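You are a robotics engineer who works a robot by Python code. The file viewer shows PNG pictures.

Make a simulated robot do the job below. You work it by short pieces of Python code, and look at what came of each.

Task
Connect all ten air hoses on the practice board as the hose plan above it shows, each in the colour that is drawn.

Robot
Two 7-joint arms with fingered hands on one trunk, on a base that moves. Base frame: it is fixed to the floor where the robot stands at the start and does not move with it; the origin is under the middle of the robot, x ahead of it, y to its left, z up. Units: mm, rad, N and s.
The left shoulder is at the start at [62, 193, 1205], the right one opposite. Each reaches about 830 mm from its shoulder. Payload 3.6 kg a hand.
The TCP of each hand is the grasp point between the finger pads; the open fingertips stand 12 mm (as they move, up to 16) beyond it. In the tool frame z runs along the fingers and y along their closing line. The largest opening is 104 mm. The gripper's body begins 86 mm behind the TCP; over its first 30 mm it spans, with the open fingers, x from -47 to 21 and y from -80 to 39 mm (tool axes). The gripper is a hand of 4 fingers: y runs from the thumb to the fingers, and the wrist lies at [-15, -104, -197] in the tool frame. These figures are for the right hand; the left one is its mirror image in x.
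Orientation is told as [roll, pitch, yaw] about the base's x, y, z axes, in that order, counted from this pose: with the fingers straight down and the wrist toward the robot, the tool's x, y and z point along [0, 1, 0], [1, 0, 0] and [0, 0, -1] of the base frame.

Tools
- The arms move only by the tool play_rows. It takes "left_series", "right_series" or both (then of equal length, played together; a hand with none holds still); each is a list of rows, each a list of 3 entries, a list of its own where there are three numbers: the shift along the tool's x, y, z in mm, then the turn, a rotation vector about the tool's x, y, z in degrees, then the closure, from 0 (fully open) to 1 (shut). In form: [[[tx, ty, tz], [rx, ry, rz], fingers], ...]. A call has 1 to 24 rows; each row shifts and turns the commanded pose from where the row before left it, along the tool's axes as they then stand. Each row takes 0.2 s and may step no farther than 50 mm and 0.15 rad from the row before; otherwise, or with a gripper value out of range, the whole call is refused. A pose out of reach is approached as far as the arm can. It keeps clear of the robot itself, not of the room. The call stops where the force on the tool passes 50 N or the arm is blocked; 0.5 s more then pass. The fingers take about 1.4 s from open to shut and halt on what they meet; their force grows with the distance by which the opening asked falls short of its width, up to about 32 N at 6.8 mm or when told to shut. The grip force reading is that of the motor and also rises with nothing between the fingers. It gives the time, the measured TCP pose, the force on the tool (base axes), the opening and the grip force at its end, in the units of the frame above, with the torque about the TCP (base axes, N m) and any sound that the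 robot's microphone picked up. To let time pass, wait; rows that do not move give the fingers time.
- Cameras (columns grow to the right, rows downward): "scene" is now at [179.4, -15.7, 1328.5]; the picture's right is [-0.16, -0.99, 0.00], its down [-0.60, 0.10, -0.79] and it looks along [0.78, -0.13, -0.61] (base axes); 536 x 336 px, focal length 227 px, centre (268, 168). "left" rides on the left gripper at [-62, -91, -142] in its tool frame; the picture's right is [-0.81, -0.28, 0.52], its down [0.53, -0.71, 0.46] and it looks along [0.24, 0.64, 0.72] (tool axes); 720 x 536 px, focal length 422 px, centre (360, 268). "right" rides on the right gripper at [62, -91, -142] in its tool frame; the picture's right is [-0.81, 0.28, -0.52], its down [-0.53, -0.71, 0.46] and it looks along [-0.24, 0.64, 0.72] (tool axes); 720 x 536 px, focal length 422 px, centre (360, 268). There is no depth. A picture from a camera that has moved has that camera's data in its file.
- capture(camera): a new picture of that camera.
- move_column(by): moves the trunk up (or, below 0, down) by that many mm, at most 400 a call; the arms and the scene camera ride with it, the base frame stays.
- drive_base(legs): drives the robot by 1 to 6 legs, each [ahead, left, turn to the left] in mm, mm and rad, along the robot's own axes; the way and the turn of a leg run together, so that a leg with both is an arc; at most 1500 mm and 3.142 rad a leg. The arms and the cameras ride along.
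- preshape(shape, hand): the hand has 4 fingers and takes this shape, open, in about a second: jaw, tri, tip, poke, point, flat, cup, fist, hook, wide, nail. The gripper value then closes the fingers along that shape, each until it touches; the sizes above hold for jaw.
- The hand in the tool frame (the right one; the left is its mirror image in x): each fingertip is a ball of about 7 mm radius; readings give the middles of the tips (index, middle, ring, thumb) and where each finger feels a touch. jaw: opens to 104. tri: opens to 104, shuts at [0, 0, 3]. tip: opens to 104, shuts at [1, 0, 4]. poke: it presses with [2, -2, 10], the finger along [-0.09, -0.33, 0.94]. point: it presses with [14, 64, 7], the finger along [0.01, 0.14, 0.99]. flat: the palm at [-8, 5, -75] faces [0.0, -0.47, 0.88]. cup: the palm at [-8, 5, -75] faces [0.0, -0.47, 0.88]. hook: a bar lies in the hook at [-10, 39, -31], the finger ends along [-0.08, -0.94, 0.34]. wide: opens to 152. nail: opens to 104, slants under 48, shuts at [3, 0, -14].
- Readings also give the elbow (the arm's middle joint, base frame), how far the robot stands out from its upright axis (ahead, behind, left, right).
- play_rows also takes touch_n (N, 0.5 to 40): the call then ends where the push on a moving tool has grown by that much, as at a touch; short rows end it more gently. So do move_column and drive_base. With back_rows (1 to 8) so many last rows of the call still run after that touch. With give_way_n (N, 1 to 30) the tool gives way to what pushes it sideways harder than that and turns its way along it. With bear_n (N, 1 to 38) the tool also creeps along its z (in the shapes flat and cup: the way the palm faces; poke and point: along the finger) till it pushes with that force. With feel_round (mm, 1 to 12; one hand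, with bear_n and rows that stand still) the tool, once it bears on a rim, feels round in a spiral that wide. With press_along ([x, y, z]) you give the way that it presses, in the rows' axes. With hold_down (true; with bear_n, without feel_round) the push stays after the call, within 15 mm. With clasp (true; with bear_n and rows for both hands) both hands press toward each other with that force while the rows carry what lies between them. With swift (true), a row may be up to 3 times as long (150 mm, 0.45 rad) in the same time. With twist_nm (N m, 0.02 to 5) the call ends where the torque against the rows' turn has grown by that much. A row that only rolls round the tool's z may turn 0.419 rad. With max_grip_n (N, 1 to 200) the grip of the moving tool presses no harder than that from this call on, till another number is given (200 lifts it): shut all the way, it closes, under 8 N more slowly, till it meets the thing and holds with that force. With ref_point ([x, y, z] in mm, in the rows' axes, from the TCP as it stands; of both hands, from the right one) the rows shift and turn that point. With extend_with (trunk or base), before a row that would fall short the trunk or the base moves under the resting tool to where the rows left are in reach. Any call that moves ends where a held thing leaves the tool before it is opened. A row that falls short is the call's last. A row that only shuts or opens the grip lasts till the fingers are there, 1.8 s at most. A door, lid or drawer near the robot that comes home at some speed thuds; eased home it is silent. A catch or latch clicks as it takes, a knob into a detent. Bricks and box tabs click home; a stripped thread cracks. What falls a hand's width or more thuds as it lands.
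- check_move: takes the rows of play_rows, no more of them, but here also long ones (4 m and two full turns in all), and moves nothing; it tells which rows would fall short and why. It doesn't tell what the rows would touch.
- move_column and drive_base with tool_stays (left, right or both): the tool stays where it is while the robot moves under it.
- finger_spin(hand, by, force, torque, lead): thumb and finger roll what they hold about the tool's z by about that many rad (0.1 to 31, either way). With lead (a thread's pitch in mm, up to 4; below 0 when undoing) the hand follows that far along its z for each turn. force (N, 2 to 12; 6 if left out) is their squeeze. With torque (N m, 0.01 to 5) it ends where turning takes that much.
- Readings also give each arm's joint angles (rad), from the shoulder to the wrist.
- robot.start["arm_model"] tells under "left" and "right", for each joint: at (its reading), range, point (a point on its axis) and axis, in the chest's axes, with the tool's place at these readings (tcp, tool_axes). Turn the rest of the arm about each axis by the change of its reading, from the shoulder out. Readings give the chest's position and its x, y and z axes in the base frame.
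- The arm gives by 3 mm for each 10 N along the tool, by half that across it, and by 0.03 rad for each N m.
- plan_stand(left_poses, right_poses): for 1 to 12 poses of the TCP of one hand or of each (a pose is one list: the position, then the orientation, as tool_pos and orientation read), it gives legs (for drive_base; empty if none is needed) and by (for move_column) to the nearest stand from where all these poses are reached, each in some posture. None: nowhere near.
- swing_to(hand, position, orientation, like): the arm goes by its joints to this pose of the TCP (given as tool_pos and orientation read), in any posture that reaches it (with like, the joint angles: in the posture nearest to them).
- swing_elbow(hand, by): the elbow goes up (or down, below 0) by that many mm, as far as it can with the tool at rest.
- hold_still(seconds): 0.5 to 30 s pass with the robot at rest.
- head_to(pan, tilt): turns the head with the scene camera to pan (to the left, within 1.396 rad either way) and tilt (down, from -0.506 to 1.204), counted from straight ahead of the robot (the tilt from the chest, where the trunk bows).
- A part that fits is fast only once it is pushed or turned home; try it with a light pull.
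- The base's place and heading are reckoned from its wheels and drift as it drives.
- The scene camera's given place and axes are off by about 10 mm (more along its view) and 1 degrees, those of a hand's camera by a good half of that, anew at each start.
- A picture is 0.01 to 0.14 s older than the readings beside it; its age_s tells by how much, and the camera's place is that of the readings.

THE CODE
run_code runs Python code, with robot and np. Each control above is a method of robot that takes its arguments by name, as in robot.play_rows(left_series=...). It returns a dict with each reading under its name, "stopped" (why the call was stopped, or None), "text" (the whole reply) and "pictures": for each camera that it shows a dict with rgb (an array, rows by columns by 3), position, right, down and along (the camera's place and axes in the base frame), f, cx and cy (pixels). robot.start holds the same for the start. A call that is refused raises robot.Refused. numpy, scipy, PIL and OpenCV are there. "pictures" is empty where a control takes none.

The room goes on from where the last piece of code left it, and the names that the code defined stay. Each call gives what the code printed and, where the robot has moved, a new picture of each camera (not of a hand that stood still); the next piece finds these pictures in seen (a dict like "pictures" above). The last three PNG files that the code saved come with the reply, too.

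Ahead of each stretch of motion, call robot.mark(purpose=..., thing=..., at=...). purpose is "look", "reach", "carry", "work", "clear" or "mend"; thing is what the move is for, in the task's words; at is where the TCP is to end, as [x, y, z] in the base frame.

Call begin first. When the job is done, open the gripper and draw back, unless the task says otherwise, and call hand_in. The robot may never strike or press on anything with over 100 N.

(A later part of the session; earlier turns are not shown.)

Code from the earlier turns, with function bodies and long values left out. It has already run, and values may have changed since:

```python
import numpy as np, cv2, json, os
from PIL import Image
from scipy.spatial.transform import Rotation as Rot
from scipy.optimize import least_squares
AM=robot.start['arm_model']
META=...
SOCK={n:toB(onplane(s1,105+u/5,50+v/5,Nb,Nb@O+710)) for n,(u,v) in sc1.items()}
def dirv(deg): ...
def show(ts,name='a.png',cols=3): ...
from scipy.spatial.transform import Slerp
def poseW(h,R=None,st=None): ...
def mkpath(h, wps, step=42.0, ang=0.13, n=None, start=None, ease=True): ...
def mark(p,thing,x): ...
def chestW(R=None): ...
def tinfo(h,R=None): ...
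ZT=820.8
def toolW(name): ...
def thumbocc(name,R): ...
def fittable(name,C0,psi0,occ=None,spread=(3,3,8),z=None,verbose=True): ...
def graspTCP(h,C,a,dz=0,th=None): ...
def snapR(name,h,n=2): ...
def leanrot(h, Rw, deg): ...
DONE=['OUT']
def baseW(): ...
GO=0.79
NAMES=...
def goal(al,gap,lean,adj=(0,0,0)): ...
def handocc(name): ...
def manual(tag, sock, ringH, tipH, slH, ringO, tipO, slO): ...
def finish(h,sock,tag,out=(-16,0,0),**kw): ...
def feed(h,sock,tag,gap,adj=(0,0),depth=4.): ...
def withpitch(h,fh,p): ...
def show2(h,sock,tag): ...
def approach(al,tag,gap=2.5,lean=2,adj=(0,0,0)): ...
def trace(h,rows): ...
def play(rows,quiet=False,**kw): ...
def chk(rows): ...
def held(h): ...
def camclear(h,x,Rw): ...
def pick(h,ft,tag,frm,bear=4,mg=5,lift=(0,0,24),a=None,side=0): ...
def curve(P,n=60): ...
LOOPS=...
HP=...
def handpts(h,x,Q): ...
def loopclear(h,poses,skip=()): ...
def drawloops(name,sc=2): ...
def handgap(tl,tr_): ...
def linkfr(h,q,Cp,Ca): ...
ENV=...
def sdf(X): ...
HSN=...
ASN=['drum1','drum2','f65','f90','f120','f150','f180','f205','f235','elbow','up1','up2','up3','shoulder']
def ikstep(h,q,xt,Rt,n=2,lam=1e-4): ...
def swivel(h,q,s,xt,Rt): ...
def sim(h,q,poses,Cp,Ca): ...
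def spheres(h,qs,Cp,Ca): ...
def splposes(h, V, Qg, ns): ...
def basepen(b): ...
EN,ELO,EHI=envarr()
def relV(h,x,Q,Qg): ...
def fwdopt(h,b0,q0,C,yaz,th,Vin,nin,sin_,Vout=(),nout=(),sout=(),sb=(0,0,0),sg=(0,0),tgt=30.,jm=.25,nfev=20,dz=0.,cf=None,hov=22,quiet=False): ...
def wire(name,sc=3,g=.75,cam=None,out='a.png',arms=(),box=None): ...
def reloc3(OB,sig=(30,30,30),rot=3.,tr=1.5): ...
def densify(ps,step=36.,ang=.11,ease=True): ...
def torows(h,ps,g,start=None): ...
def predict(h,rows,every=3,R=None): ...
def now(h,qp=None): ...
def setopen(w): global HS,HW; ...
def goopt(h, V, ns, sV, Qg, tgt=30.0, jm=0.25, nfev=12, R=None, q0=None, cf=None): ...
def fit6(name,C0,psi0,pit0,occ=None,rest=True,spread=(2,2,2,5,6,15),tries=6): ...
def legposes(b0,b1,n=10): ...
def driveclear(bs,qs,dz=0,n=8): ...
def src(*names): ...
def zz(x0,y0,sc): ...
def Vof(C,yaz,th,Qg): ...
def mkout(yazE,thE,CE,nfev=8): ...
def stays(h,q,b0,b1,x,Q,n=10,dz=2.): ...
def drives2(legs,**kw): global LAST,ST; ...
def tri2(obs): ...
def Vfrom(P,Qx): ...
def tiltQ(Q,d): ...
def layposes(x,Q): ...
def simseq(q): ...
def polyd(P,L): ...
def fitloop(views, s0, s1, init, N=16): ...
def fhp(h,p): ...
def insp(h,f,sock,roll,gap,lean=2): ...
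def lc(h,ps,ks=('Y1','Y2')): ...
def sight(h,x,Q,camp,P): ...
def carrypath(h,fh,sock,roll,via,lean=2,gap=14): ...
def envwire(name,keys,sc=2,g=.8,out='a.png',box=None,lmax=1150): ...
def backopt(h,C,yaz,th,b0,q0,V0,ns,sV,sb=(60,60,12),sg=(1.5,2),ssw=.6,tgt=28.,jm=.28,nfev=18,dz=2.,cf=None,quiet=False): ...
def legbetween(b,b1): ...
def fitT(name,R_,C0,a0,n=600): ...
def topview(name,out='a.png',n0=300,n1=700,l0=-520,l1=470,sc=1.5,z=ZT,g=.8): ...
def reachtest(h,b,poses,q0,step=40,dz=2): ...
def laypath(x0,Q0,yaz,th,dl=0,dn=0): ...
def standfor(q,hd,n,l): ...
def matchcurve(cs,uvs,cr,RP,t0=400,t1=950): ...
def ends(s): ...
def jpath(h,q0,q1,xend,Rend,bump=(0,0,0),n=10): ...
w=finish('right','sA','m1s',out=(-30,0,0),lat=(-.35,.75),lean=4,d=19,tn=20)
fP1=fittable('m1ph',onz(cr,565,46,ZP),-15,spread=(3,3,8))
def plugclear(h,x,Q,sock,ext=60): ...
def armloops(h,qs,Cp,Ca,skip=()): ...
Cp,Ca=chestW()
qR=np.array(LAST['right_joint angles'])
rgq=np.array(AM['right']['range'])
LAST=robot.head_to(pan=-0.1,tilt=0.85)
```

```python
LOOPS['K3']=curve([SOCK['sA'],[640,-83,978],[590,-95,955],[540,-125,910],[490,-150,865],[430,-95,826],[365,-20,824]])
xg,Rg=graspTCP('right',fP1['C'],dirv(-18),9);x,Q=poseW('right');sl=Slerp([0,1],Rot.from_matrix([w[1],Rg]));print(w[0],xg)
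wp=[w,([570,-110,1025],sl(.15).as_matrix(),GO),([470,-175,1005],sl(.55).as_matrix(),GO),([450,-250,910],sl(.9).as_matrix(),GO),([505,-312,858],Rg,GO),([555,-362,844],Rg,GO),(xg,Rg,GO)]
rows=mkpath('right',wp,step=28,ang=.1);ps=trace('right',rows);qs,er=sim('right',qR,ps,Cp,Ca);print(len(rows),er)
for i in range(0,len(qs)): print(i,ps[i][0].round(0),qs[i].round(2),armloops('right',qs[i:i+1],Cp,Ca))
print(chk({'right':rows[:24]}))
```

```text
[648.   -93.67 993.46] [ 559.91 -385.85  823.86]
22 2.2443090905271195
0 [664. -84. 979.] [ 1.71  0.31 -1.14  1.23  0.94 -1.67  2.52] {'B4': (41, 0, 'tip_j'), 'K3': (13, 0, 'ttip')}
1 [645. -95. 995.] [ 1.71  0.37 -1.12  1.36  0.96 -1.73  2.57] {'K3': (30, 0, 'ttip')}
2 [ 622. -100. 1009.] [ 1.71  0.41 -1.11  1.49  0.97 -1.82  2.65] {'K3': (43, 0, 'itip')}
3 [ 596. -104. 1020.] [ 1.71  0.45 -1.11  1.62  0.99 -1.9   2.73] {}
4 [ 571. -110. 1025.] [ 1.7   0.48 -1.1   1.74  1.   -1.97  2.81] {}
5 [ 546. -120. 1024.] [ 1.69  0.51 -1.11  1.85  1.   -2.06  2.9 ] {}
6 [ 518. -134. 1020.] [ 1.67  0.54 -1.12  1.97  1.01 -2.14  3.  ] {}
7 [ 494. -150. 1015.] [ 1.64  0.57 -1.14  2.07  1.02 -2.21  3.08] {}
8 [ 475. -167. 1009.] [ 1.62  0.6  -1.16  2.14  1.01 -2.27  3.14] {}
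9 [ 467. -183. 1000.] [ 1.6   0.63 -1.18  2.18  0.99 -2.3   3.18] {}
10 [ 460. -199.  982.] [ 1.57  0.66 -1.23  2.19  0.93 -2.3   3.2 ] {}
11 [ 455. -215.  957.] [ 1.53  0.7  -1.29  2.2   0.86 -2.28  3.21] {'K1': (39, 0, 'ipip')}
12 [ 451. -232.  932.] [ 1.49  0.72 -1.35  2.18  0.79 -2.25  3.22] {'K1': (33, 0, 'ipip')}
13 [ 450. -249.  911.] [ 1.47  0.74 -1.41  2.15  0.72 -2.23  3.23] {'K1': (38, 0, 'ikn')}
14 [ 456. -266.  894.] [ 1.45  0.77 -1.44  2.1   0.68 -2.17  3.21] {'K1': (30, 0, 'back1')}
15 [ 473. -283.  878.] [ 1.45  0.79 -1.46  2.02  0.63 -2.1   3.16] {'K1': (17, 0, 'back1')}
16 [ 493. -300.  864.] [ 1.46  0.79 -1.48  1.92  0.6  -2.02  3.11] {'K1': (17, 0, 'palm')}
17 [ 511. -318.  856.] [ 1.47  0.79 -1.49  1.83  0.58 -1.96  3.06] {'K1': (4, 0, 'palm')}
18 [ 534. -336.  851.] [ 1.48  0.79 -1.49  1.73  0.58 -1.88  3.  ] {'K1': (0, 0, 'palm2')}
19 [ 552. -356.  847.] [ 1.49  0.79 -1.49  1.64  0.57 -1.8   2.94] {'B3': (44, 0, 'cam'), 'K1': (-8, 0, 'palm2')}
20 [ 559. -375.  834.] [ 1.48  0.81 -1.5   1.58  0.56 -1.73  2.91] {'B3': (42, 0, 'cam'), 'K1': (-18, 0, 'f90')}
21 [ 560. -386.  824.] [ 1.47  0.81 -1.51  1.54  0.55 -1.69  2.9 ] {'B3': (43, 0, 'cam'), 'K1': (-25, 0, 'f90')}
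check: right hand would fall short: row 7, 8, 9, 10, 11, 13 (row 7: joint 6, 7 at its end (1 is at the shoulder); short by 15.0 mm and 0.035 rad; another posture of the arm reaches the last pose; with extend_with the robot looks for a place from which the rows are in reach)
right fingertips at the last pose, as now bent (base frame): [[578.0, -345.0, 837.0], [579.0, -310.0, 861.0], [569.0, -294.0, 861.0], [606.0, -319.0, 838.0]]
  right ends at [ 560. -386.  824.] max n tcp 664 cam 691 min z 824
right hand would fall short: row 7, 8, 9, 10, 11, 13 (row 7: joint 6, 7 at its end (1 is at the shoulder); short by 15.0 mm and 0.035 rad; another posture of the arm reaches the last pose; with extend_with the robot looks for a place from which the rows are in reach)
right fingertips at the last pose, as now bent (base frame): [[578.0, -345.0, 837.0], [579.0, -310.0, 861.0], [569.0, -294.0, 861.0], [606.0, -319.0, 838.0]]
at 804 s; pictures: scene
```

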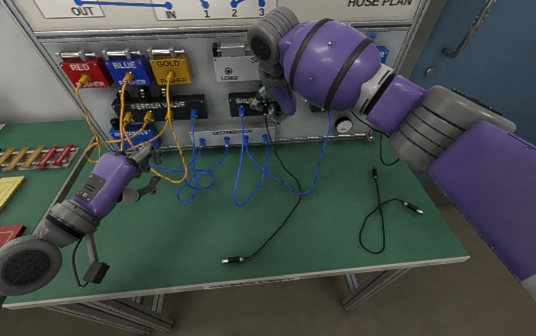

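```python
ENV.pop('loopK',None) if False else None
def loopopt(h,V,ns,sV,Qg,q0=None,tgt=25.,jm=.22,nfev=15,skip=(),wl=None,extra=None):
    rgq=np.array(AM[h]['range']);V=np.array(V,float);sV=np.array(sV,float)*np.ones_like(V);fr_=sV>0;Cp,Ca=chestW();q0=np.array(LAST[h+'_joint angles']) if q0 is None else q0;x,Q,P,A=linkfr(h,q0,Cp,Ca);v0=relV(h,x,Q,Qg)
    from scipy.spatial import cKDTree
    tree=cKDTree(np.vstack([curve(C,200) for k,C in LOOPS.items() if k not in skip]));keep=[EN.index(k) for k in('bench','board','comp')]
    def build(y):
        VV=V.copy();VV[fr_]+=y*sV[fr_];VV=np.vstack([v0,VV]);ps=splposes(h,VV,Qg,ns);qs=[];es=[];q=q0
        for x,Q in ps: q,e=ikstep(h,q,Ca.T@(x-Cp),Ca.T@Q,3);qs.append(q);es.append(e)
        return dict(V=VV,ps=ps,qs=np.array(qs),es=np.array(es))
    def res(y):
        T=build(y);qs=T['qs'];X,r=spheres(h,qs,Cp,Ca);d=tree.query(X.reshape(-1,3))[0].reshape(len(qs),-1)-r-2;hg=np.maximum(0,tgt-d);mg=np.minimum(qs-rgq[:,0],rgq[:,1]-qs)
        zb=np.maximum(0,ZT+10-(X[:,:,2]-r).min(1))
        return np.r_[(hg**2/60+hg*.1).ravel(),60*np.maximum(0,jm-mg[1:]).ravel(),zb*.7,2*np.maximum(0,T['es']-1.),y]
    y=np.zeros(fr_.sum());y=least_squares(res,y,max_nfev=nfev,jac=lambda y:(lambda r0:np.array([(res(y+.02*e)-r0)/.02 for e in np.eye(len(y))]).T)(res(y))).x
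    T=build(y);print('cost',round((res(y)**2).sum()/2));print(T['V'].round(0))
    for i,q in enumerate(T['qs']): print(i,T['ps'][i][0].round(0),q.round(2),armloops(h,[q],Cp,Ca,skip))
    return T
def rv(x,Q,Qg): return relV('right',x,Q,Qg)
lean=lambda d:np.degrees(Rot.from_matrix(leanrot('right',Rg,d)).as_rotvec())
V=[rv(w[0],w[1],Rg),[560,-125,1015,*(rv(w[0],w[1],Rg)[3:]*.6+lean(15))],[500,-215,950,*(lean(25)+[0,0,10])],[515,-290,875,*(lean(18)+[0,0,5])],[550,-355,858,*lean(4)],rv(xg,Rg,Rg)]
sV=[[0]*6,[20,20,20,8,8,8],[25,25,25,10,10,10],[20,20,12,8,8,8],[10,10,5,4,4,4],[0]*6]
Tp=loopopt('right',V,[2,3,3,3,3,2],sV,Rg)
```

```text
cost 1381
[[ 668.  -85.  982.   34.    4.   21.]
 [ 646. -101. 1006.   34.    4.   21.]
 [ 621.  -71. 1006.  -17.  -27.   45.]
 [ 456. -179.  887.  -23.  -22.   80.]
 [ 584. -256.  837.    2.   12.   63.]
 [ 540. -285.  861.    0.   30.   26.]
 [ 556. -384.  838.    0.    0.    0.]]
0 [670. -78. 970.] [ 1.71  0.28 -1.15  1.18  0.92 -1.64  2.51] {'B4': (30, 0, 'tip_j'), 'K3': (7, 0, 'ttip')}
1 [658. -90. 986.] [ 1.71  0.33 -1.13  1.28  0.95 -1.69  2.53] {'K3': (19, 0, 'ttip')}
2 [648. -94. 993.] [ 1.71  0.37 -1.12  1.34  0.96 -1.72  2.56] {'K3': (28, 0, 'ttip')}
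3 [643. -88. 993.] [ 1.72  0.37 -1.25  1.52  0.76 -1.74  2.67] {'K3': (25, 0, 'itip')}
4 [640. -78. 994.] [ 1.74  0.33 -1.54  1.67  0.34 -1.81  2.79] {'B4': (28, 0, 'tip_j'), 'K3': (22, 0, 'itip')}
5 [632. -71. 996.] [ 1.76  0.34 -1.76  1.76  0.07 -1.82  2.79] {'B4': (22, 0, 'tip_j'), 'K3': (26, 0, 'itip')}
6 [582. -91. 970.] [ 1.77  0.51 -1.92  2.02 -0.08 -1.75  2.76] {'K3': (25, 0, 'itip')}
7 [ 505. -135.  918.] [ 1.75  0.75 -2.2   2.23 -0.4  -1.62  2.75] {'K3': (35, 0, 'itip')}
8 [ 465. -176.  876.] [ 1.74  0.89 -2.38  2.24 -0.61 -1.49  2.78] {'B3': (37, 0, 'itip'), 'K3': (41, 0, 'ttip')}
9 [ 496. -206.  851.] [ 1.82  0.92 -2.35  2.15 -0.38 -1.28  2.8 ] {'B3': (18, 0, 'itip'), 'K3': (39, 0, 'tip_j')}
10 [ 554. -234.  831.] [ 1.98  0.85 -2.32  1.92  0.19 -0.98  2.66] {'B3': (19, 0, 'tmid'), 'K1': (15, 0, 'flange')}
11 [ 585. -254.  823.] [ 2.07  0.71 -2.35  1.7   0.7  -0.88  2.45] {'B3': (21, 0, 'thenar'), 'K1': (13, 0, 'flange')}
12 [ 572. -266.  829.] [ 2.11  0.62 -2.36  1.67  0.94 -1.06  2.42] {'B3': (17, 0, 'thenar'), 'K1': (26, 0, 'palm2')}
13 [ 549. -274.  840.] [ 2.13  0.54 -2.35  1.64  1.14 -1.29  2.47] {'B3': (16, 0, 'thenar'), 'K1': (31, 0, 'palm')}
14 [ 537. -287.  846.] [ 2.11  0.49 -2.33  1.55  1.28 -1.44  2.55] {'B3': (20, 0, 'thenar'), 'K1': (25, 0, 'palm')}
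15 [ 543. -324.  839.] [ 2.08  0.54 -2.35  1.53  1.24 -1.44  2.8 ] {'B3': (14, 0, 'cam'), 'K1': (11, 0, 'palm2')}
16 [ 560. -386.  824.] [ 2.03  0.64 -2.4   1.54  1.01 -1.35  3.25] {'B3': (43, 0, 'cam'), 'K1': (-8, 0, 'flange')}
at 804 s; pictures: none, as the robot has not moved
```

```python
def Rmod(Q,ln,yaw): return Rot.from_rotvec([0,0,np.radians(yaw)]).as_matrix()@leanrot('right',Q,ln)@Q
def evalwp(wp,step=28,ang=.1,show=True,h='right'):
    rows=mkpath(h,wp,step=step,ang=ang);ps=trace(h,rows);Cp,Ca=chestW();qs,er=sim(h,np.array(LAST[h+'_joint angles']),ps,Cp,Ca);X,r=spheres(h,qs,Cp,Ca)
    if show:
        for i in range(len(qs)): print(i,ps[i][0].round(0),qs[i].round(2),'low',round((X[i,:,2]-r).min()-ZT),armloops(h,qs[i:i+1],Cp,Ca))
    return rows
Rm_=sl(.45).as_matrix()
wp=[w,([575,-120,1010],Rmod(sl(.2).as_matrix(),12,6),GO),([520,-180,985],Rmod(sl(.6).as_matrix(),24,14),GO),([505,-258,905],Rmod(Rg,24,16),GO),([525,-312,860],Rmod(Rg,14,8),GO),([556,-362,843],Rmod(Rg,3,1),GO),(xg,Rg,GO)]
rows=evalwp(wp);print(chk({'right':rows[:24]})[:0])
```

```text
0 [664. -84. 980.] [ 1.71  0.31 -1.14  1.23  0.94 -1.67  2.52] low 150 {'B4': (42, 0, 'tip_j'), 'K3': (14, 0, 'ttip')}
1 [645. -95. 995.] [ 1.71  0.38 -1.12  1.38  0.95 -1.73  2.58] low 165 {'K3': (30, 0, 'ttip')}
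2 [ 620. -104. 1003.] [ 1.68  0.45 -1.13  1.59  0.91 -1.78  2.7 ] low 174 {'K3': (43, 0, 'ttip')}
3 [ 592. -112. 1009.] [ 1.66  0.52 -1.15  1.78  0.86 -1.85  2.82] low 179 {}
4 [ 570. -123. 1010.] [ 1.64  0.57 -1.18  1.93  0.79 -1.9   2.92] low 179 {}
5 [ 551. -138. 1006.] [ 1.62  0.61 -1.23  2.06  0.7  -1.95  2.99] low 175 {}
6 [ 534. -156.  998.] [ 1.59  0.66 -1.29  2.17  0.59 -1.99  3.06] low 166 {}
7 [ 522. -175.  988.] [ 1.56  0.71 -1.37  2.24  0.47 -2.02  3.1 ] low 156 {}
8 [ 516. -193.  976.] [ 1.54  0.74 -1.43  2.25  0.37 -2.04  3.13] low 144 {}
9 [ 511. -211.  957.] [ 1.51  0.76 -1.5   2.25  0.29 -2.04  3.15] low 127 {'K1': (32, 0, 'ipip')}
10 [ 507. -231.  934.] [ 1.48  0.78 -1.56  2.22  0.2  -2.03  3.17] low 106 {'K1': (21, 0, 'ipip')}
11 [ 505. -250.  913.] [ 1.44  0.8  -1.62  2.17  0.12 -2.02  3.2 ] low 85 {'B3': (39, 0, 'tip_j'), 'K1': (16, 0, 'ikn')}
12 [ 507. -270.  894.] [ 1.42  0.81 -1.63  2.11  0.13 -1.99  3.2 ] low 69 {'B3': (33, 0, 'tip_j'), 'K1': (14, 0, 'back1')}
13 [ 514. -290.  875.] [ 1.41  0.82 -1.6   2.02  0.2  -1.93  3.18] low 54 {'B3': (40, 0, 'tip_j'), 'K1': (19, 0, 'back1')}
14 [ 524. -311.  861.] [ 1.42  0.83 -1.57  1.93  0.28 -1.88  3.15] low 43 {'K1': (19, 0, 'palm')}
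15 [ 538. -332.  853.] [ 1.44  0.83 -1.53  1.82  0.38 -1.83  3.08] low 37 {'K1': (7, 0, 'palm2')}
16 [ 553. -354.  847.] [ 1.46  0.81 -1.5   1.69  0.47 -1.78  2.99] low 31 {'K1': (-6, 0, 'palm2')}
17 [ 559. -375.  834.] [ 1.47  0.81 -1.49  1.59  0.52 -1.73  2.92] low 19 {'B3': (42, 0, 'cam'), 'K1': (-17, 0, 'f90')}
18 [ 560. -386.  824.] [ 1.46  0.81 -1.49  1.54  0.54 -1.69  2.9 ] low 9 {'B3': (43, 0, 'cam'), 'K1': (-25, 0, 'f90')}
check: every row is in reach
right fingertips at the last pose, as now bent (base frame): [[578.0, -345.0, 837.0], [579.0, -310.0, 861.0], [569.0, -294.0, 861.0], [606.0, -320.0, 838.0]]
  right ends at [ 560. -386.  824.] max n tcp 664 cam 691 min z 824
at 804 s; pictures: scene
```

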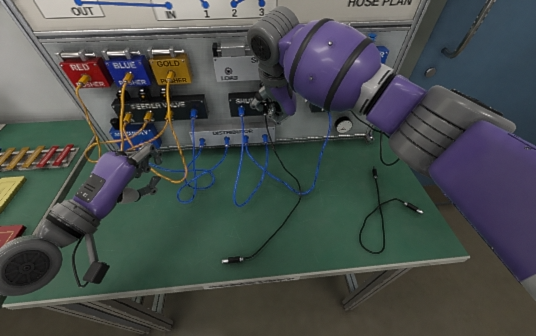

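```python
mark('clear','hose plug in SHUTTLE VALVE A',[575,-120,1010]);R=play({'right':rows[:4]},quiet=True) if False else None
mark('reach','plug of the black hose for SHUTTLE VALVE B',xg-[0,0,8])
R=play({'right':rows[:15]});snapR('m2a','right');snapR('m2as','scene');print(LAST['right_joint angles'],armloops('right',[np.array(LAST['right_joint angles'])],*chestW()))
Image.fromarray(drawloops('m2a')).save('a.png')
```

```text
right t 808.9 tcp [ 523.7 -308.7  859.8] yaw/pitch [-9.7 14.6] F [ 0.4 -0.2 -0.3] w 23.2 gf 0.1 stop None
    right joints allow a turn about the tool's z of: [2.269, -2.793]
    stops so far: 1, the hardest at 57 N
[0.536, 0.204, -0.274, 1.937, -0.67, -1.651, 2.114] {'K1': (21, 0, 'palm')}
at 809 s; pictures: scene, right, a.png
```

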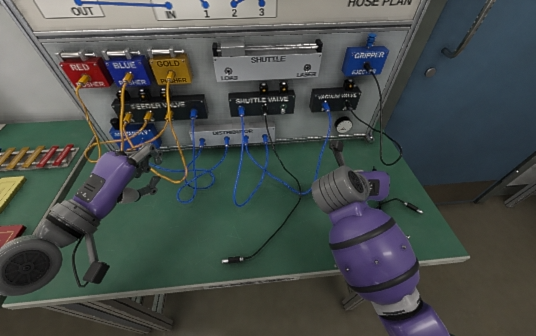

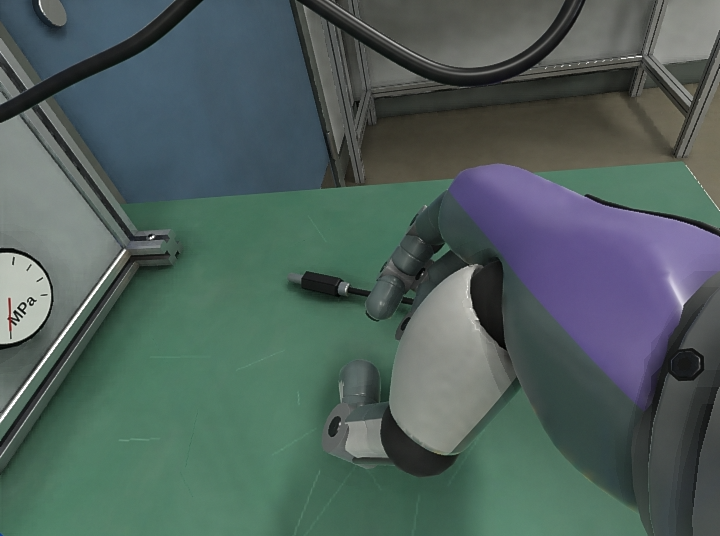

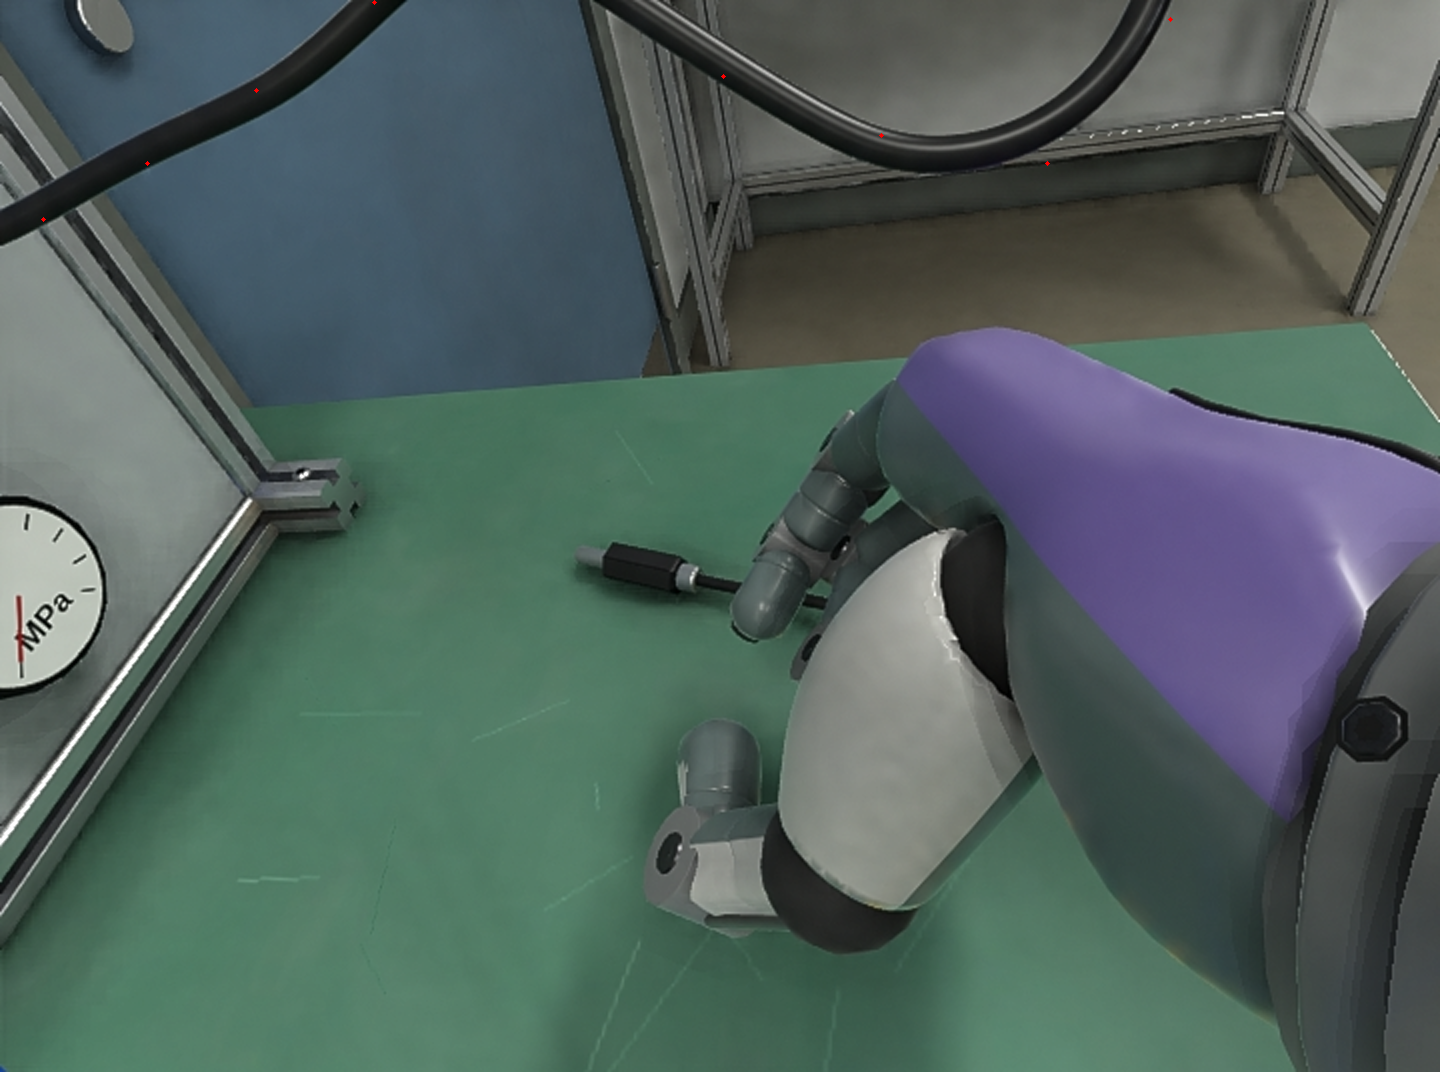

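```python
fP1=fittable('m2a',fP1['C'],-17,handocc('m2a'),spread=(2,2,4));show([fP1['img']])
for psi in(-17,-21,-25,-29):
    xg,Rg=graspTCP('right',fP1['C'],dirv(psi),9);rows=evalwp([([556,-358,840],Rmod(Rg,3,1),GO),(xg,Rg,GO),(xg-[0,0,9],Rg,GO)],step=20,show=False);ps=trace('right',rows);qs,er=sim('right',np.array(LAST['right_joint angles']),ps,Cp,Ca)
    X,r=spheres('right',qs,Cp,Ca);d=np.linalg.norm(X[:,:,None]-curve(LOOPS['K1'],150)[None,None],axis=3).min(2)-r-2;print(psi,qs[-1].round(2),[((HSN+ASN)[j],round(d[:,j].min())) for j in np.argsort(d.min(0))[:5]])
```

```text
m2a plug [ 561.5 -385.3  826.8] psi -18.0 spin -8 score [-414, -405, -370, -369, -369]
-17 [ 0.77  0.22 -0.13  1.53 -0.52 -1.67  2.01] [('flange', -12), ('link6', -9), ('palm2', -3), ('cam', 0), ('drum1', 4)]
-21 [ 0.8   0.2  -0.12  1.49 -0.56 -1.7   2.05] [('flange', -7), ('link6', -3), ('cam', -2), ('palm2', 1), ('f65', 9)]
-25 [ 0.83  0.17 -0.11  1.44 -0.59 -1.73  2.09] [('cam', -4), ('flange', -2), ('link6', 3), ('palm2', 4), ('f90', 9)]
-29 [ 0.86  0.15 -0.1   1.39 -0.63 -1.76  2.14] [('cam', -7), ('flange', 3), ('palm2', 7), ('f90', 8), ('link6', 9)]
at 809 s; pictures: a.png
```

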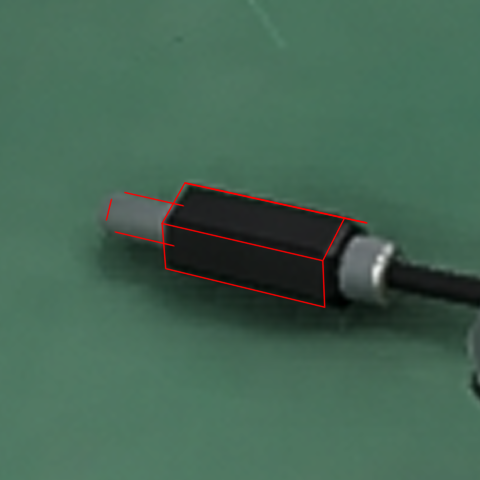

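```python
xg,Rg=graspTCP('right',fP1['C'],dirv(-20.5),9);rows=evalwp([([555,-360,841],Rmod(Rg,3,1),GO),(xg,Rg,GO)],step=20,show=False)
if 'every row' in chk({'right':rows}):
    R=play({'right':rows});snapR('m2A','right');ft=fittable('m2A',fP1['C'],-18,thumbocc('m2A',R),spread=(3,3,4));show([ft['img']])
```

```text
check: every row is in reach
right fingertips at the last pose, as now bent (base frame): [[576.0, -346.0, 838.0], [579.0, -311.0, 862.0], [571.0, -295.0, 862.0], [606.0, -322.0, 838.0]]
  right ends at [ 560. -386.  824.] max n tcp 560 cam 596 min z 824
right t 810.4 tcp [ 558.8 -387.6  824.7] yaw/pitch [-20.6  -0.2] F [-0.4 -0.6 -0.1] w 23.2 gf 0.0 stop None
    right joints allow a turn about the tool's z of: [2.967, -2.443]
    stops so far: 1, the hardest at 57 N
m2A plug [ 561.2 -384.3  826.8] psi -17.0 spin -1 score [-461, -460, -458, -449, -448]
at 810 s; pictures: scene, right, a.png
```

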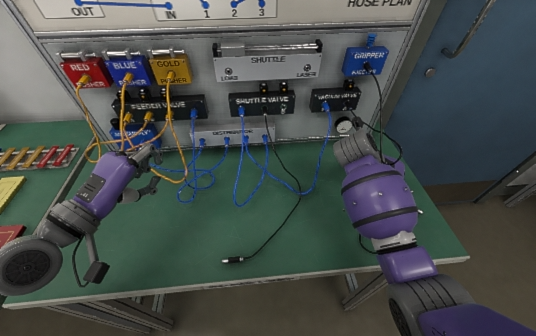

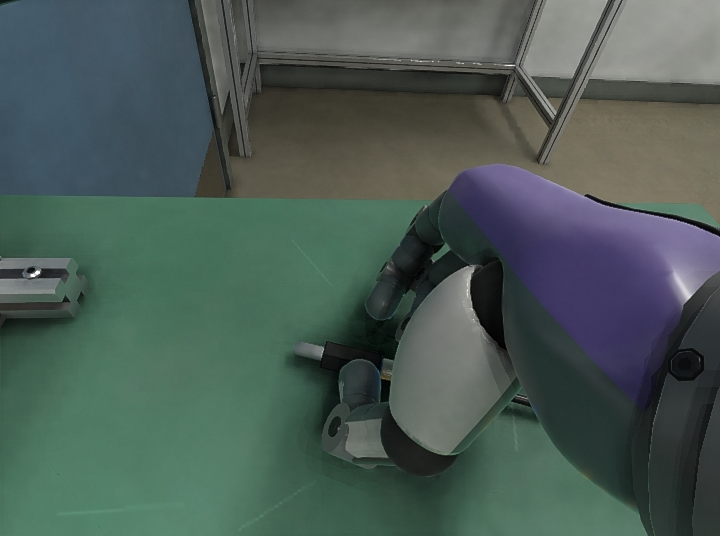

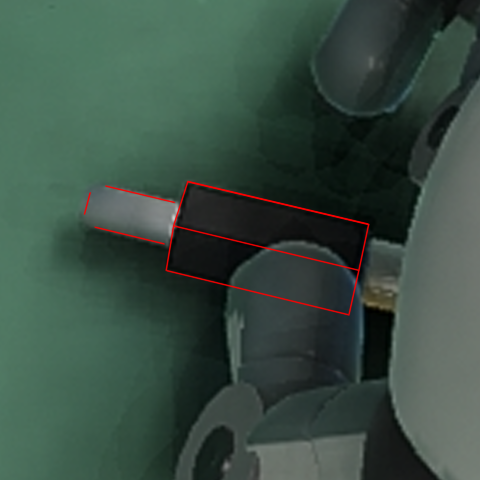

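```python
fh=pick('right',ft,'m2','m2A',bear=4.5,mg=5,lift=(-4,12,17),a=dirv(-18.5))
```

```text
right t 812.8 tcp [ 560.3 -383.6  814.3] yaw/pitch [-18.7   0.1] F [-0.7 -0.1  5.8] w 8.9 gf 4.1 stop None
    right_touch: [[0.7, 10.2, -9.1], -, -, [0.4, -11.1, -9.2]]
    right joints allow a turn about the tool's z of: [2.967, -2.443]
    stops so far: 1, the hardest at 57 N
  tips W [ 553.6 -392.6  826.9] [ 560.8 -369.   828.4] tool [2.9, 10.6, -12.7] [3.0, -14.0, -14.4] M [0.02 0.05 0.01]
right t 813.9 tcp [ 557.2 -370.3  831. ] yaw/pitch [-18.8  -0.1] F [-0.4  0.   0.8] w 5.7 gf 3.1 stop None
    right_touch: [[2.4, 3.9, -10.0], -, -, [4.8, -7.9, -10.1]]
    right joints allow a turn about the tool's z of: [3.142, -2.443]
    stops so far: 1, the hardest at 57 N
  tips W [ 551.6 -377.3  843.6] [ 557.  -356.6  845.5] tool [3.2, 8.5, -12.5] [2.7, -12.8, -15.0] M [-0.03 -0.03 -0.02]
along,left,up,yaw,pitch,spin [ 5.2  0.4 -2.9  3.1 -0.7  2.4]
along,left,up,yaw,pitch,spin [ 4.8  0.4 -2.8 -0.1  5.1 -2.4]
at 814 s; pictures: scene, right, a.png
```

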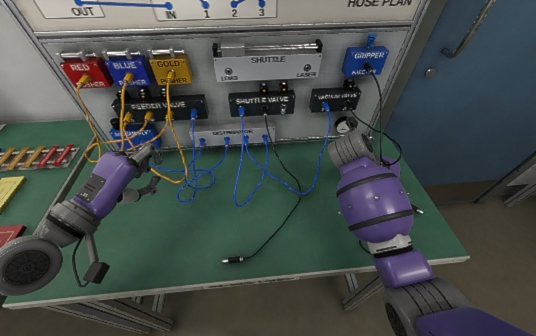

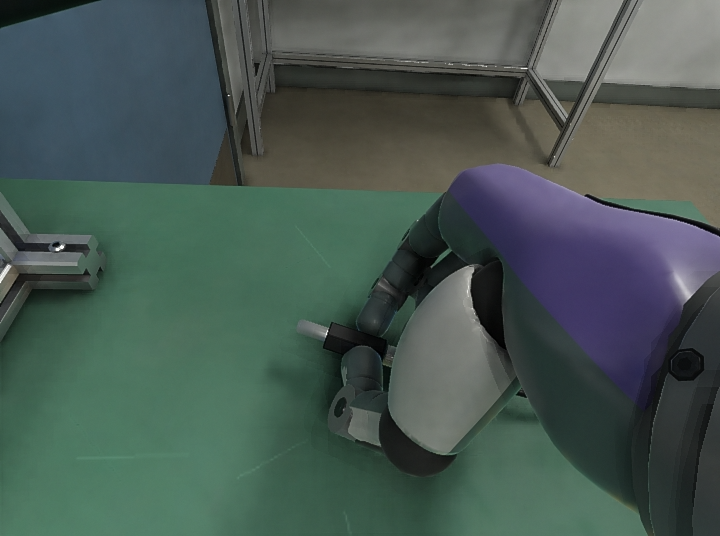

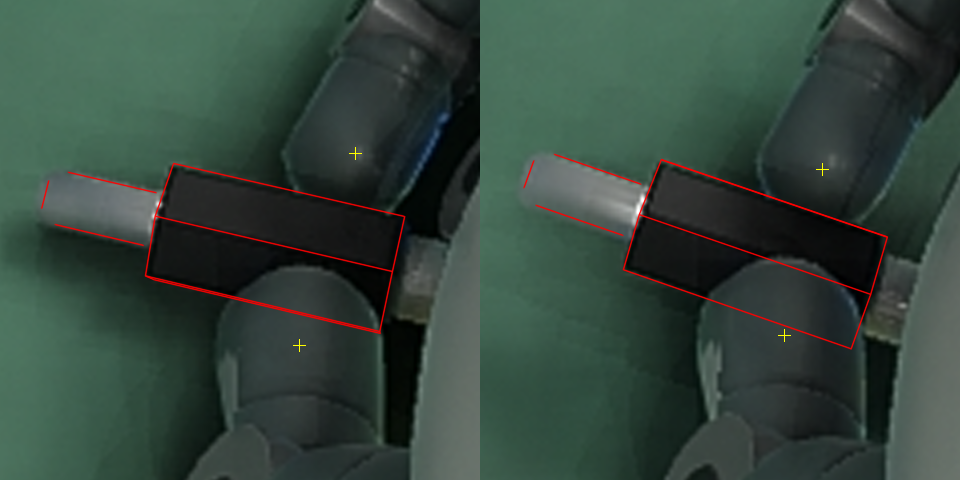

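```python
f_=withpitch('right',fh,9);x1,R1=insp('right',f_,'sB',33,14,3);x,Q=poseW('right');sl=Slerp([0,1],Rot.from_matrix([Q,R1]))
wp=[([535,-318,858],Rmod(Q,10,7),1.),([513,-258,905],Rmod(Q,20,15),1.),([528,-190,982],Rmod(sl(.4).as_matrix(),18,12),1.),([575,-143,995],Rmod(sl(.85).as_matrix(),8,4),1.),(x1+[-25,0,2],R1,1.),(x1,R1,1.)]
rows=evalwp(wp,step=24,ang=.09);t=chk({'right':rows[:24]});print(len(rows),camclear('right',x1+[27,0,0],R1),min(handgap([poseW('left')]*len(rows),trace('right',rows))))
```

```text
0 [ 553. -360.  835.] [ 0.75  0.18 -0.16  1.63 -0.58 -1.74  2.01] low 20 {'B3': (39, 0, 'cam'), 'K1': (-2, 0, 'flange')}
1 [ 544. -341.  845.] [ 0.68  0.18 -0.19  1.74 -0.61 -1.73  2.02] low 29 {'K1': (2, 0, 'palm2')}
2 [ 537. -322.  855.] [ 0.63  0.18 -0.23  1.84 -0.64 -1.71  2.04] low 25 {'K1': (10, 0, 'palm')}
3 [ 529. -304.  867.] [ 0.58  0.18 -0.27  1.92 -0.67 -1.7   2.05] low 21 {'K1': (13, 0, 'palm')}
4 [ 521. -286.  881.] [ 0.54  0.17 -0.31  2.   -0.7  -1.7   2.06] low 18 {'B3': (34, 0, 'tip_j'), 'K1': (9, 0, 'back1')}
5 [ 514. -269.  895.] [ 0.52  0.17 -0.35  2.07 -0.74 -1.69  2.07] low 16 {'B3': (27, 0, 'tip_j'), 'K1': (6, 0, 'back1')}
6 [ 513. -253.  910.] [ 0.52  0.16 -0.38  2.12 -0.74 -1.7   2.05] low 16 {'B3': (30, 0, 'tip_j'), 'K1': (14, 0, 'ikn')}
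7 [ 515. -237.  929.] [ 0.57  0.12 -0.38  2.16 -0.71 -1.77  1.99] low 18 {'B3': (43, 0, 'ttip'), 'K1': (17, 0, 'ikn')}
8 [ 518. -221.  950.] [ 0.63  0.08 -0.37  2.19 -0.68 -1.85  1.92] low 22 {'K1': (25, 0, 'ipip')}
9 [ 522. -206.  969.] [ 0.7   0.04 -0.36  2.2  -0.65 -1.92  1.87] low 28 {'K1': (39, 0, 'ipip')}
10 [ 527. -192.  981.] [ 0.76 -0.01 -0.34  2.19 -0.62 -1.97  1.84] low 35 {}
11 [ 534. -179.  986.] [ 0.81 -0.05 -0.31  2.15 -0.57 -2.02  1.81] low 44 {}
12 [ 545. -166.  991.] [ 0.88 -0.1  -0.26  2.09 -0.52 -2.06  1.79] low 55 {}
13 [ 559. -154.  994.] [ 0.95 -0.14 -0.21  2.01 -0.46 -2.09  1.78] low 69 {}
14 [ 573. -144.  995.] [ 1.01 -0.17 -0.15  1.91 -0.41 -2.1   1.77] low 82 {}
15 [ 591. -135.  987.] [ 1.07 -0.19 -0.11  1.79 -0.36 -2.08  1.77] low 94 {'B3': (39, 0, 'ipip')}
16 [ 611. -128.  973.] [ 1.12 -0.2  -0.06  1.65 -0.32 -2.03  1.77] low 106 {'B3': (32, 0, 'ipip'), 'K3': (32, 0, 'ttip')}
17 [ 633. -127.  969.] [ 1.19 -0.2  -0.03  1.52 -0.29 -1.98  1.78] low 120 {'B3': (32, 0, 'rpip'), 'K3': (24, 0, 'tip_j')}
18 [ 645. -127.  969.] [ 1.22 -0.2  -0.02  1.45 -0.29 -1.95  1.78] low 128 {'B3': (33, 0, 'rpip'), 'K3': (23, 0, 'tip_j')}
check: every row is in reach
right fingertips at the last pose, as now bent (base frame): [[794.0, -175.0, 975.0], [767.0, -168.0, 1009.0], [753.0, -156.0, 1011.0], [802.0, -159.0, 988.0]]
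  right ends at [ 645. -127.  969.] max n tcp 645 cam 663 min z 835
19 19.4 237
at 814 s; pictures: scene
```

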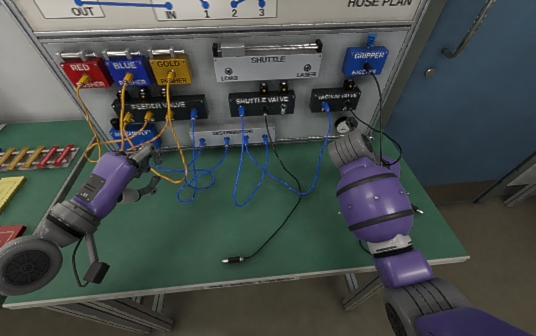

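```python
qp=predict('right',rows,0);X,r=spheres('right',qp,*chestW());D=sdf(X.reshape(-1,3)).reshape(len(qp),len(r),-1)[:,23:,0]-r[23:];print('arm to bench',D.min().round())
if D.min()>25:
    mark('carry','hose plug to '+NAMES['sB'],x1+[26,0,0]);R=play({'right':rows},max_grip_n=6);tinfo('right');print(LAST['right_joint angles'])
    if held('right'): show2('right','sB','m2p')
```

```text
least clearance -10.5 rail 138.9 bench 70.7 joint margin -0.08 err 2.6
arm to bench 69.0
right t 818.2 tcp [ 642.1 -128.5  968.6] yaw/pitch [ 3.5 -4.9] F [-0.1  0.   0.1] w 6.1 gf 3.2 stop None
    right_touch: [[1.0, 3.7, -9.3], -, -, [2.4, -8.1, -11.1]]
    right joints allow a turn about the tool's z of: [0.524, -4.887]
    stops so far: 1, the hardest at 57 N
  tips W [ 640.4 -142.7  974.6] [ 638.2 -125.2  988.4] tool [3.2, 8.5, -12.5] [2.0, -13.7, -15.1] M [ 0.03  0.02 -0.01]
[1.21, -0.199, -0.014, 1.463, -0.284, -1.946, 1.778]
at 818 s; pictures: scene, right, c.png
```

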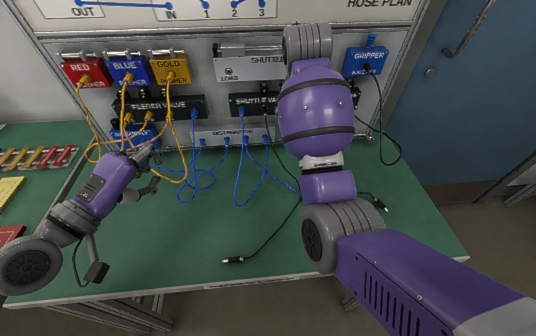

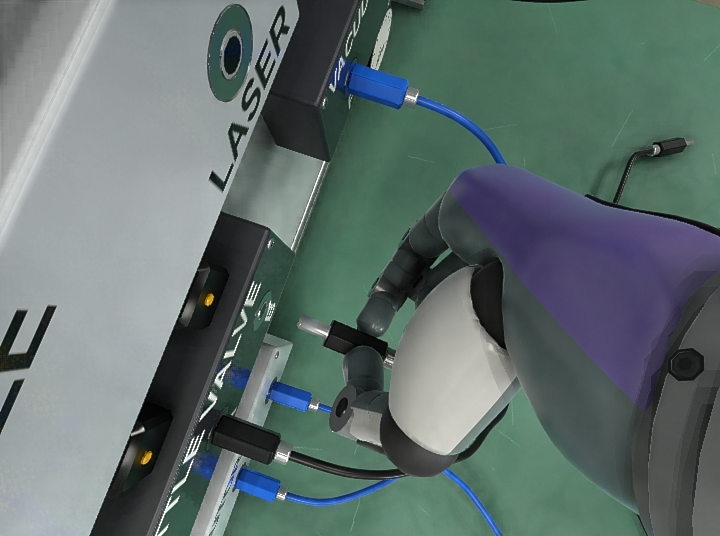

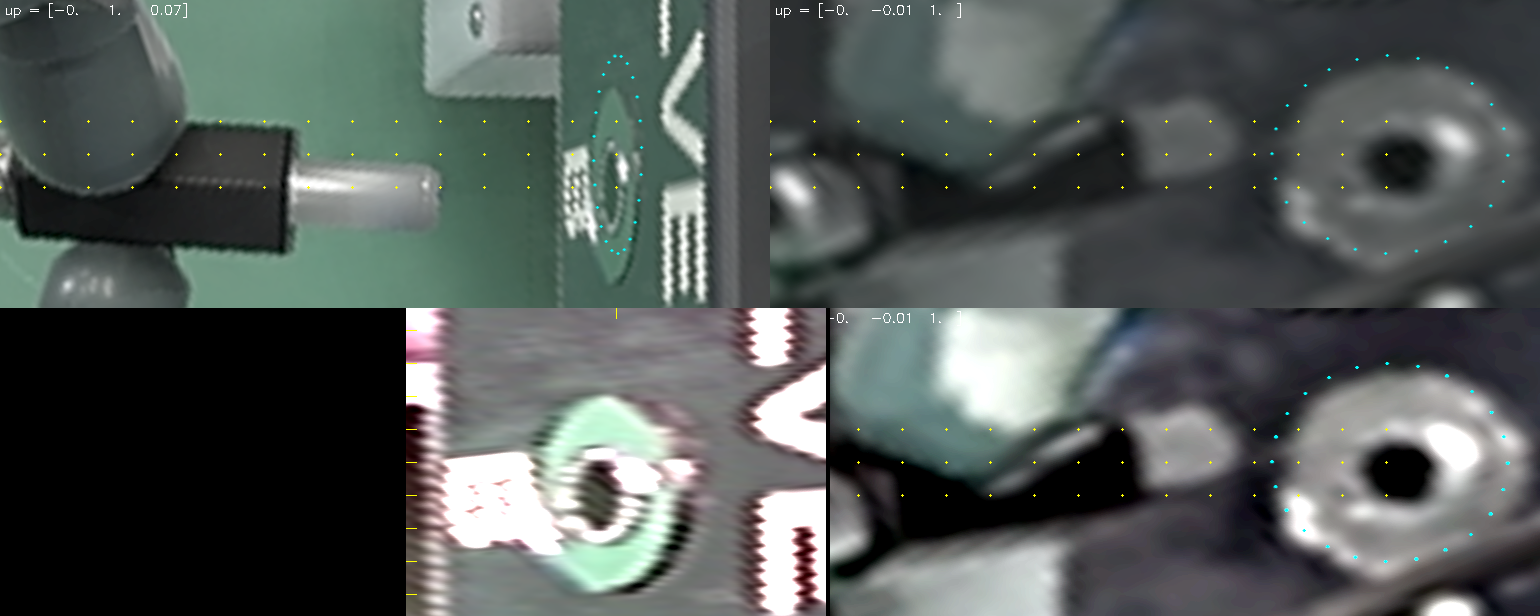

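```python
al=manual('m2p','sB',(612,186),(441,198),-3,(1399,164),(1203,136),7.5)
xA,RA=goal(al,3.2,3);print('cam clear',camclear('right',xA,RA),camclear('right',xA+[7,0,0],RA))
approach(al,'m2q',gap=3.2,lean=3)
```

```text
tip-S [-15.5  -1.3   2.5] gap by observer 17.8 yaw,pitch [-3.5  7.5] in hand yaw,pitch [ 1.1 14. ]
cam clear 20.5 15.2
cam front at home (np.float64(705.3), array([-133., 1167.]))
check: every row is in reach
right fingertips at the last pose, as now bent (base frame): [[804.0, -181.0, 975.0], [780.0, -177.0, 1012.0], [765.0, -166.0, 1016.0], [812.0, -165.0, 988.0]]
  right ends at [ 653. -128.  969.] max n tcp 653 cam 689 min z 969
right t 819.4 tcp [ 654.  -127.9  968. ] yaw/pitch [ 5.3 -9.7] F [-0.2  0.8 -0.3] w 6.1 gf 2.8 stop None
    right_touch: [[0.4, 2.4, -9.0], -, -, [3.0, -8.3, -11.3]]
    right joints allow a turn about the tool's z of: [1.047, -3.665]
    stops so far: 1, the hardest at 57 N
[1.309, -0.14, -0.061, 1.297, -0.171, -1.97, 1.817]
at 819 s; pictures: scene, right, c.png
```

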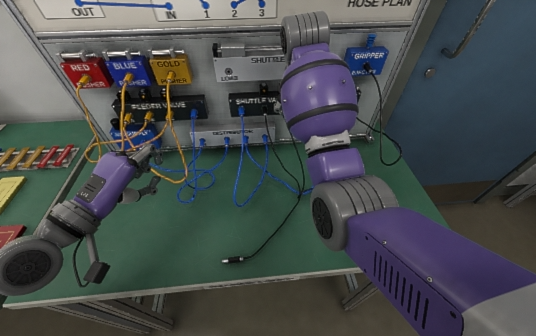

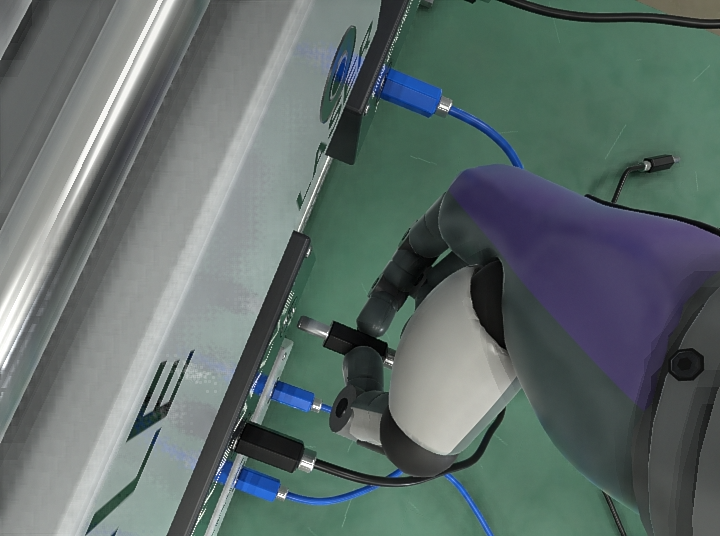

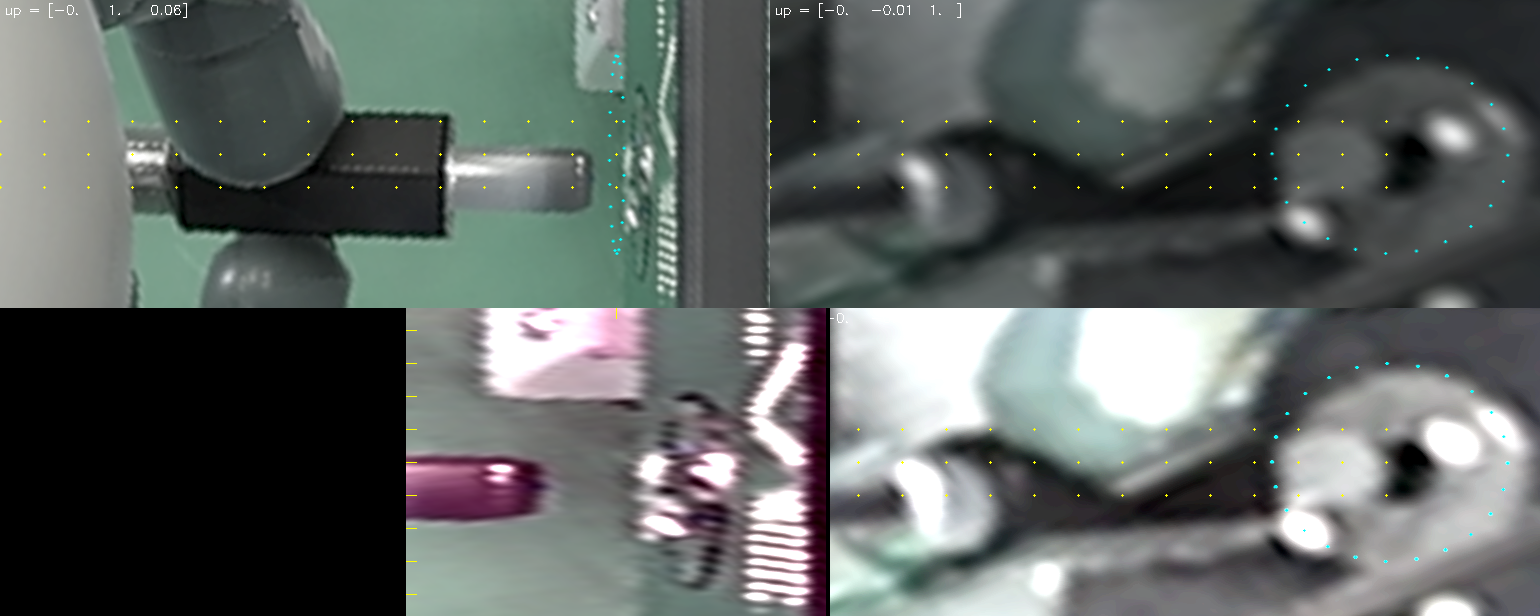

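```python
ims=feed('right','sB','m2r',4.4,(-.2,0));print(LAST['right_joint angles'])
```

```text
right t 821.3 tcp [ 663.  -127.7  966.8] yaw/pitch [ 5.2 -9.7] F [-0.6 -0.2  0.4] w 6.1 gf 2.5 stop None
    right_touch: [[0.7, 3.2, -9.0], -, -, [3.3, -7.7, -10.4]]
    right joints allow a turn about the tool's z of: [0.873, -3.491]
    stops so far: 1, the hardest at 57 N
  tips W [ 661.9 -142.5  974.4] [ 660.7 -124.4  986.9] tool [3.4, 8.3, -14.1] [2.0, -13.7, -15.1] M [ 0.02 -0.03  0.04]
[1.353, -0.014, -0.241, 1.244, 0.063, -1.95, 1.965]
at 821 s; pictures: scene, right, a.png
```

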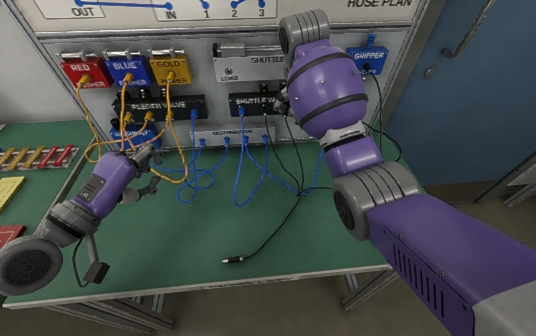

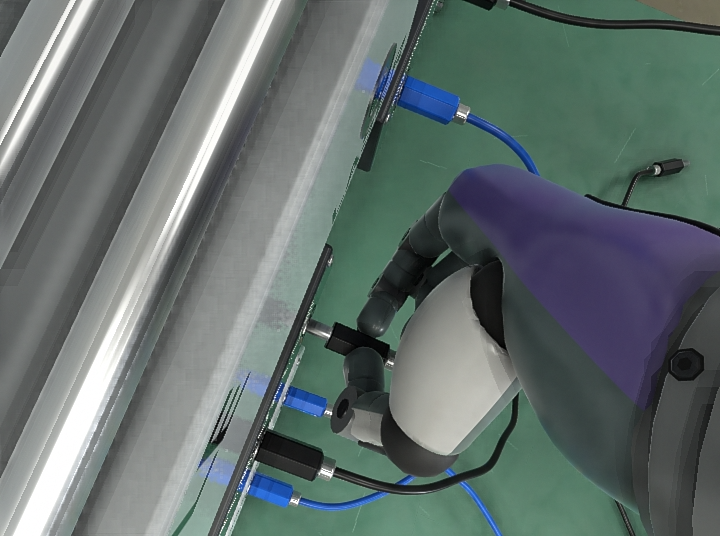

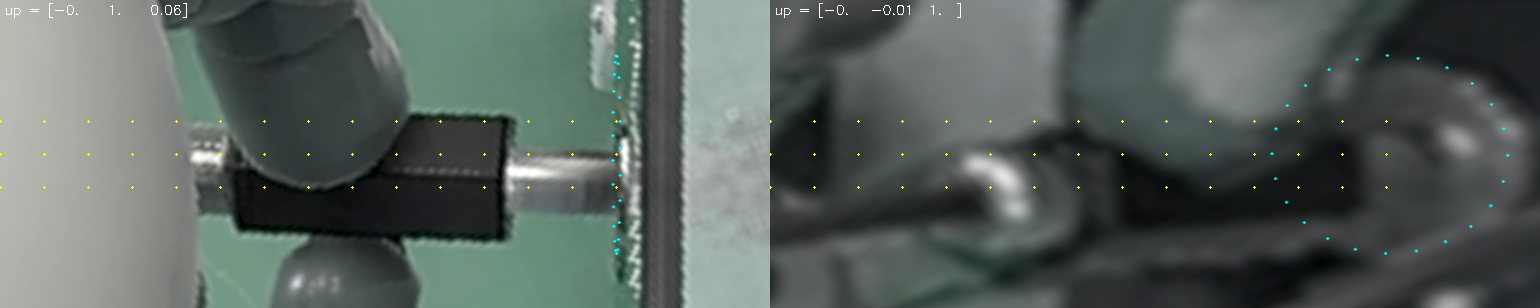

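```python
w=finish('right','sB','m2s',out=(-30,0,0),lat=(-.35,.75),lean=4,d=19,tn=20);print(w is not None,DONE,LAST['right_joint angles'])
snapR('m3s','scene',4);topview('m3s','b.png',n0=290,n1=690,l0=-520,l1=250,sc=2)
```

```text
right t 825.1 tcp [ 676.3 -128.8  968.3] yaw/pitch [ 3.3 -6.7] F [-17.2   0.4   1. ] w 3.3 gf 25.9 stop None
    right_touch: [[1.3, 3.4, -9.2], -, -, [0.8, -7.9, -10.3]]
    right joints allow a turn about the tool's z of: [0.698, -2.094]
    heard: snap
    stops so far: 1, the hardest at 57 N
  tips W [ 675.  -142.3  975.7] [ 669.4 -126.2  986.7] tool [3.6, 7.3, -13.1] [-1.7, -12.1, -15.6] M [-0.06 -0.13 -0.05]
right t 826.4 tcp [ 673.2 -127.4  968.5] yaw/pitch [ 3.6 -6.5] F [8.5 1.7 1.2] w 3.0 gf 25.9 stop None
    right_touch: [[2.2, 3.3, -9.5], -, -, [4.6, -7.5, -10.8]]
    right joints allow a turn about the tool's z of: [1.047, -2.094]
    stops so far: 1, the hardest at 57 N
  hand moved [-3.1  1.4  0.2]
True ['OUT', 'fB', 'RED', 'IN', 'vA', 'GRIP', 'vP', 'fP', 'd1', 'd2', 'fC', 'sP', 'BLUE', 'd3', 'fA', 'GOLD', 'sA', 'sB'] [1.464, 0.23, -0.665, 1.255, 0.515, -1.822, 2.302]
at 827 s; pictures: scene, right, a.png, b.png
```

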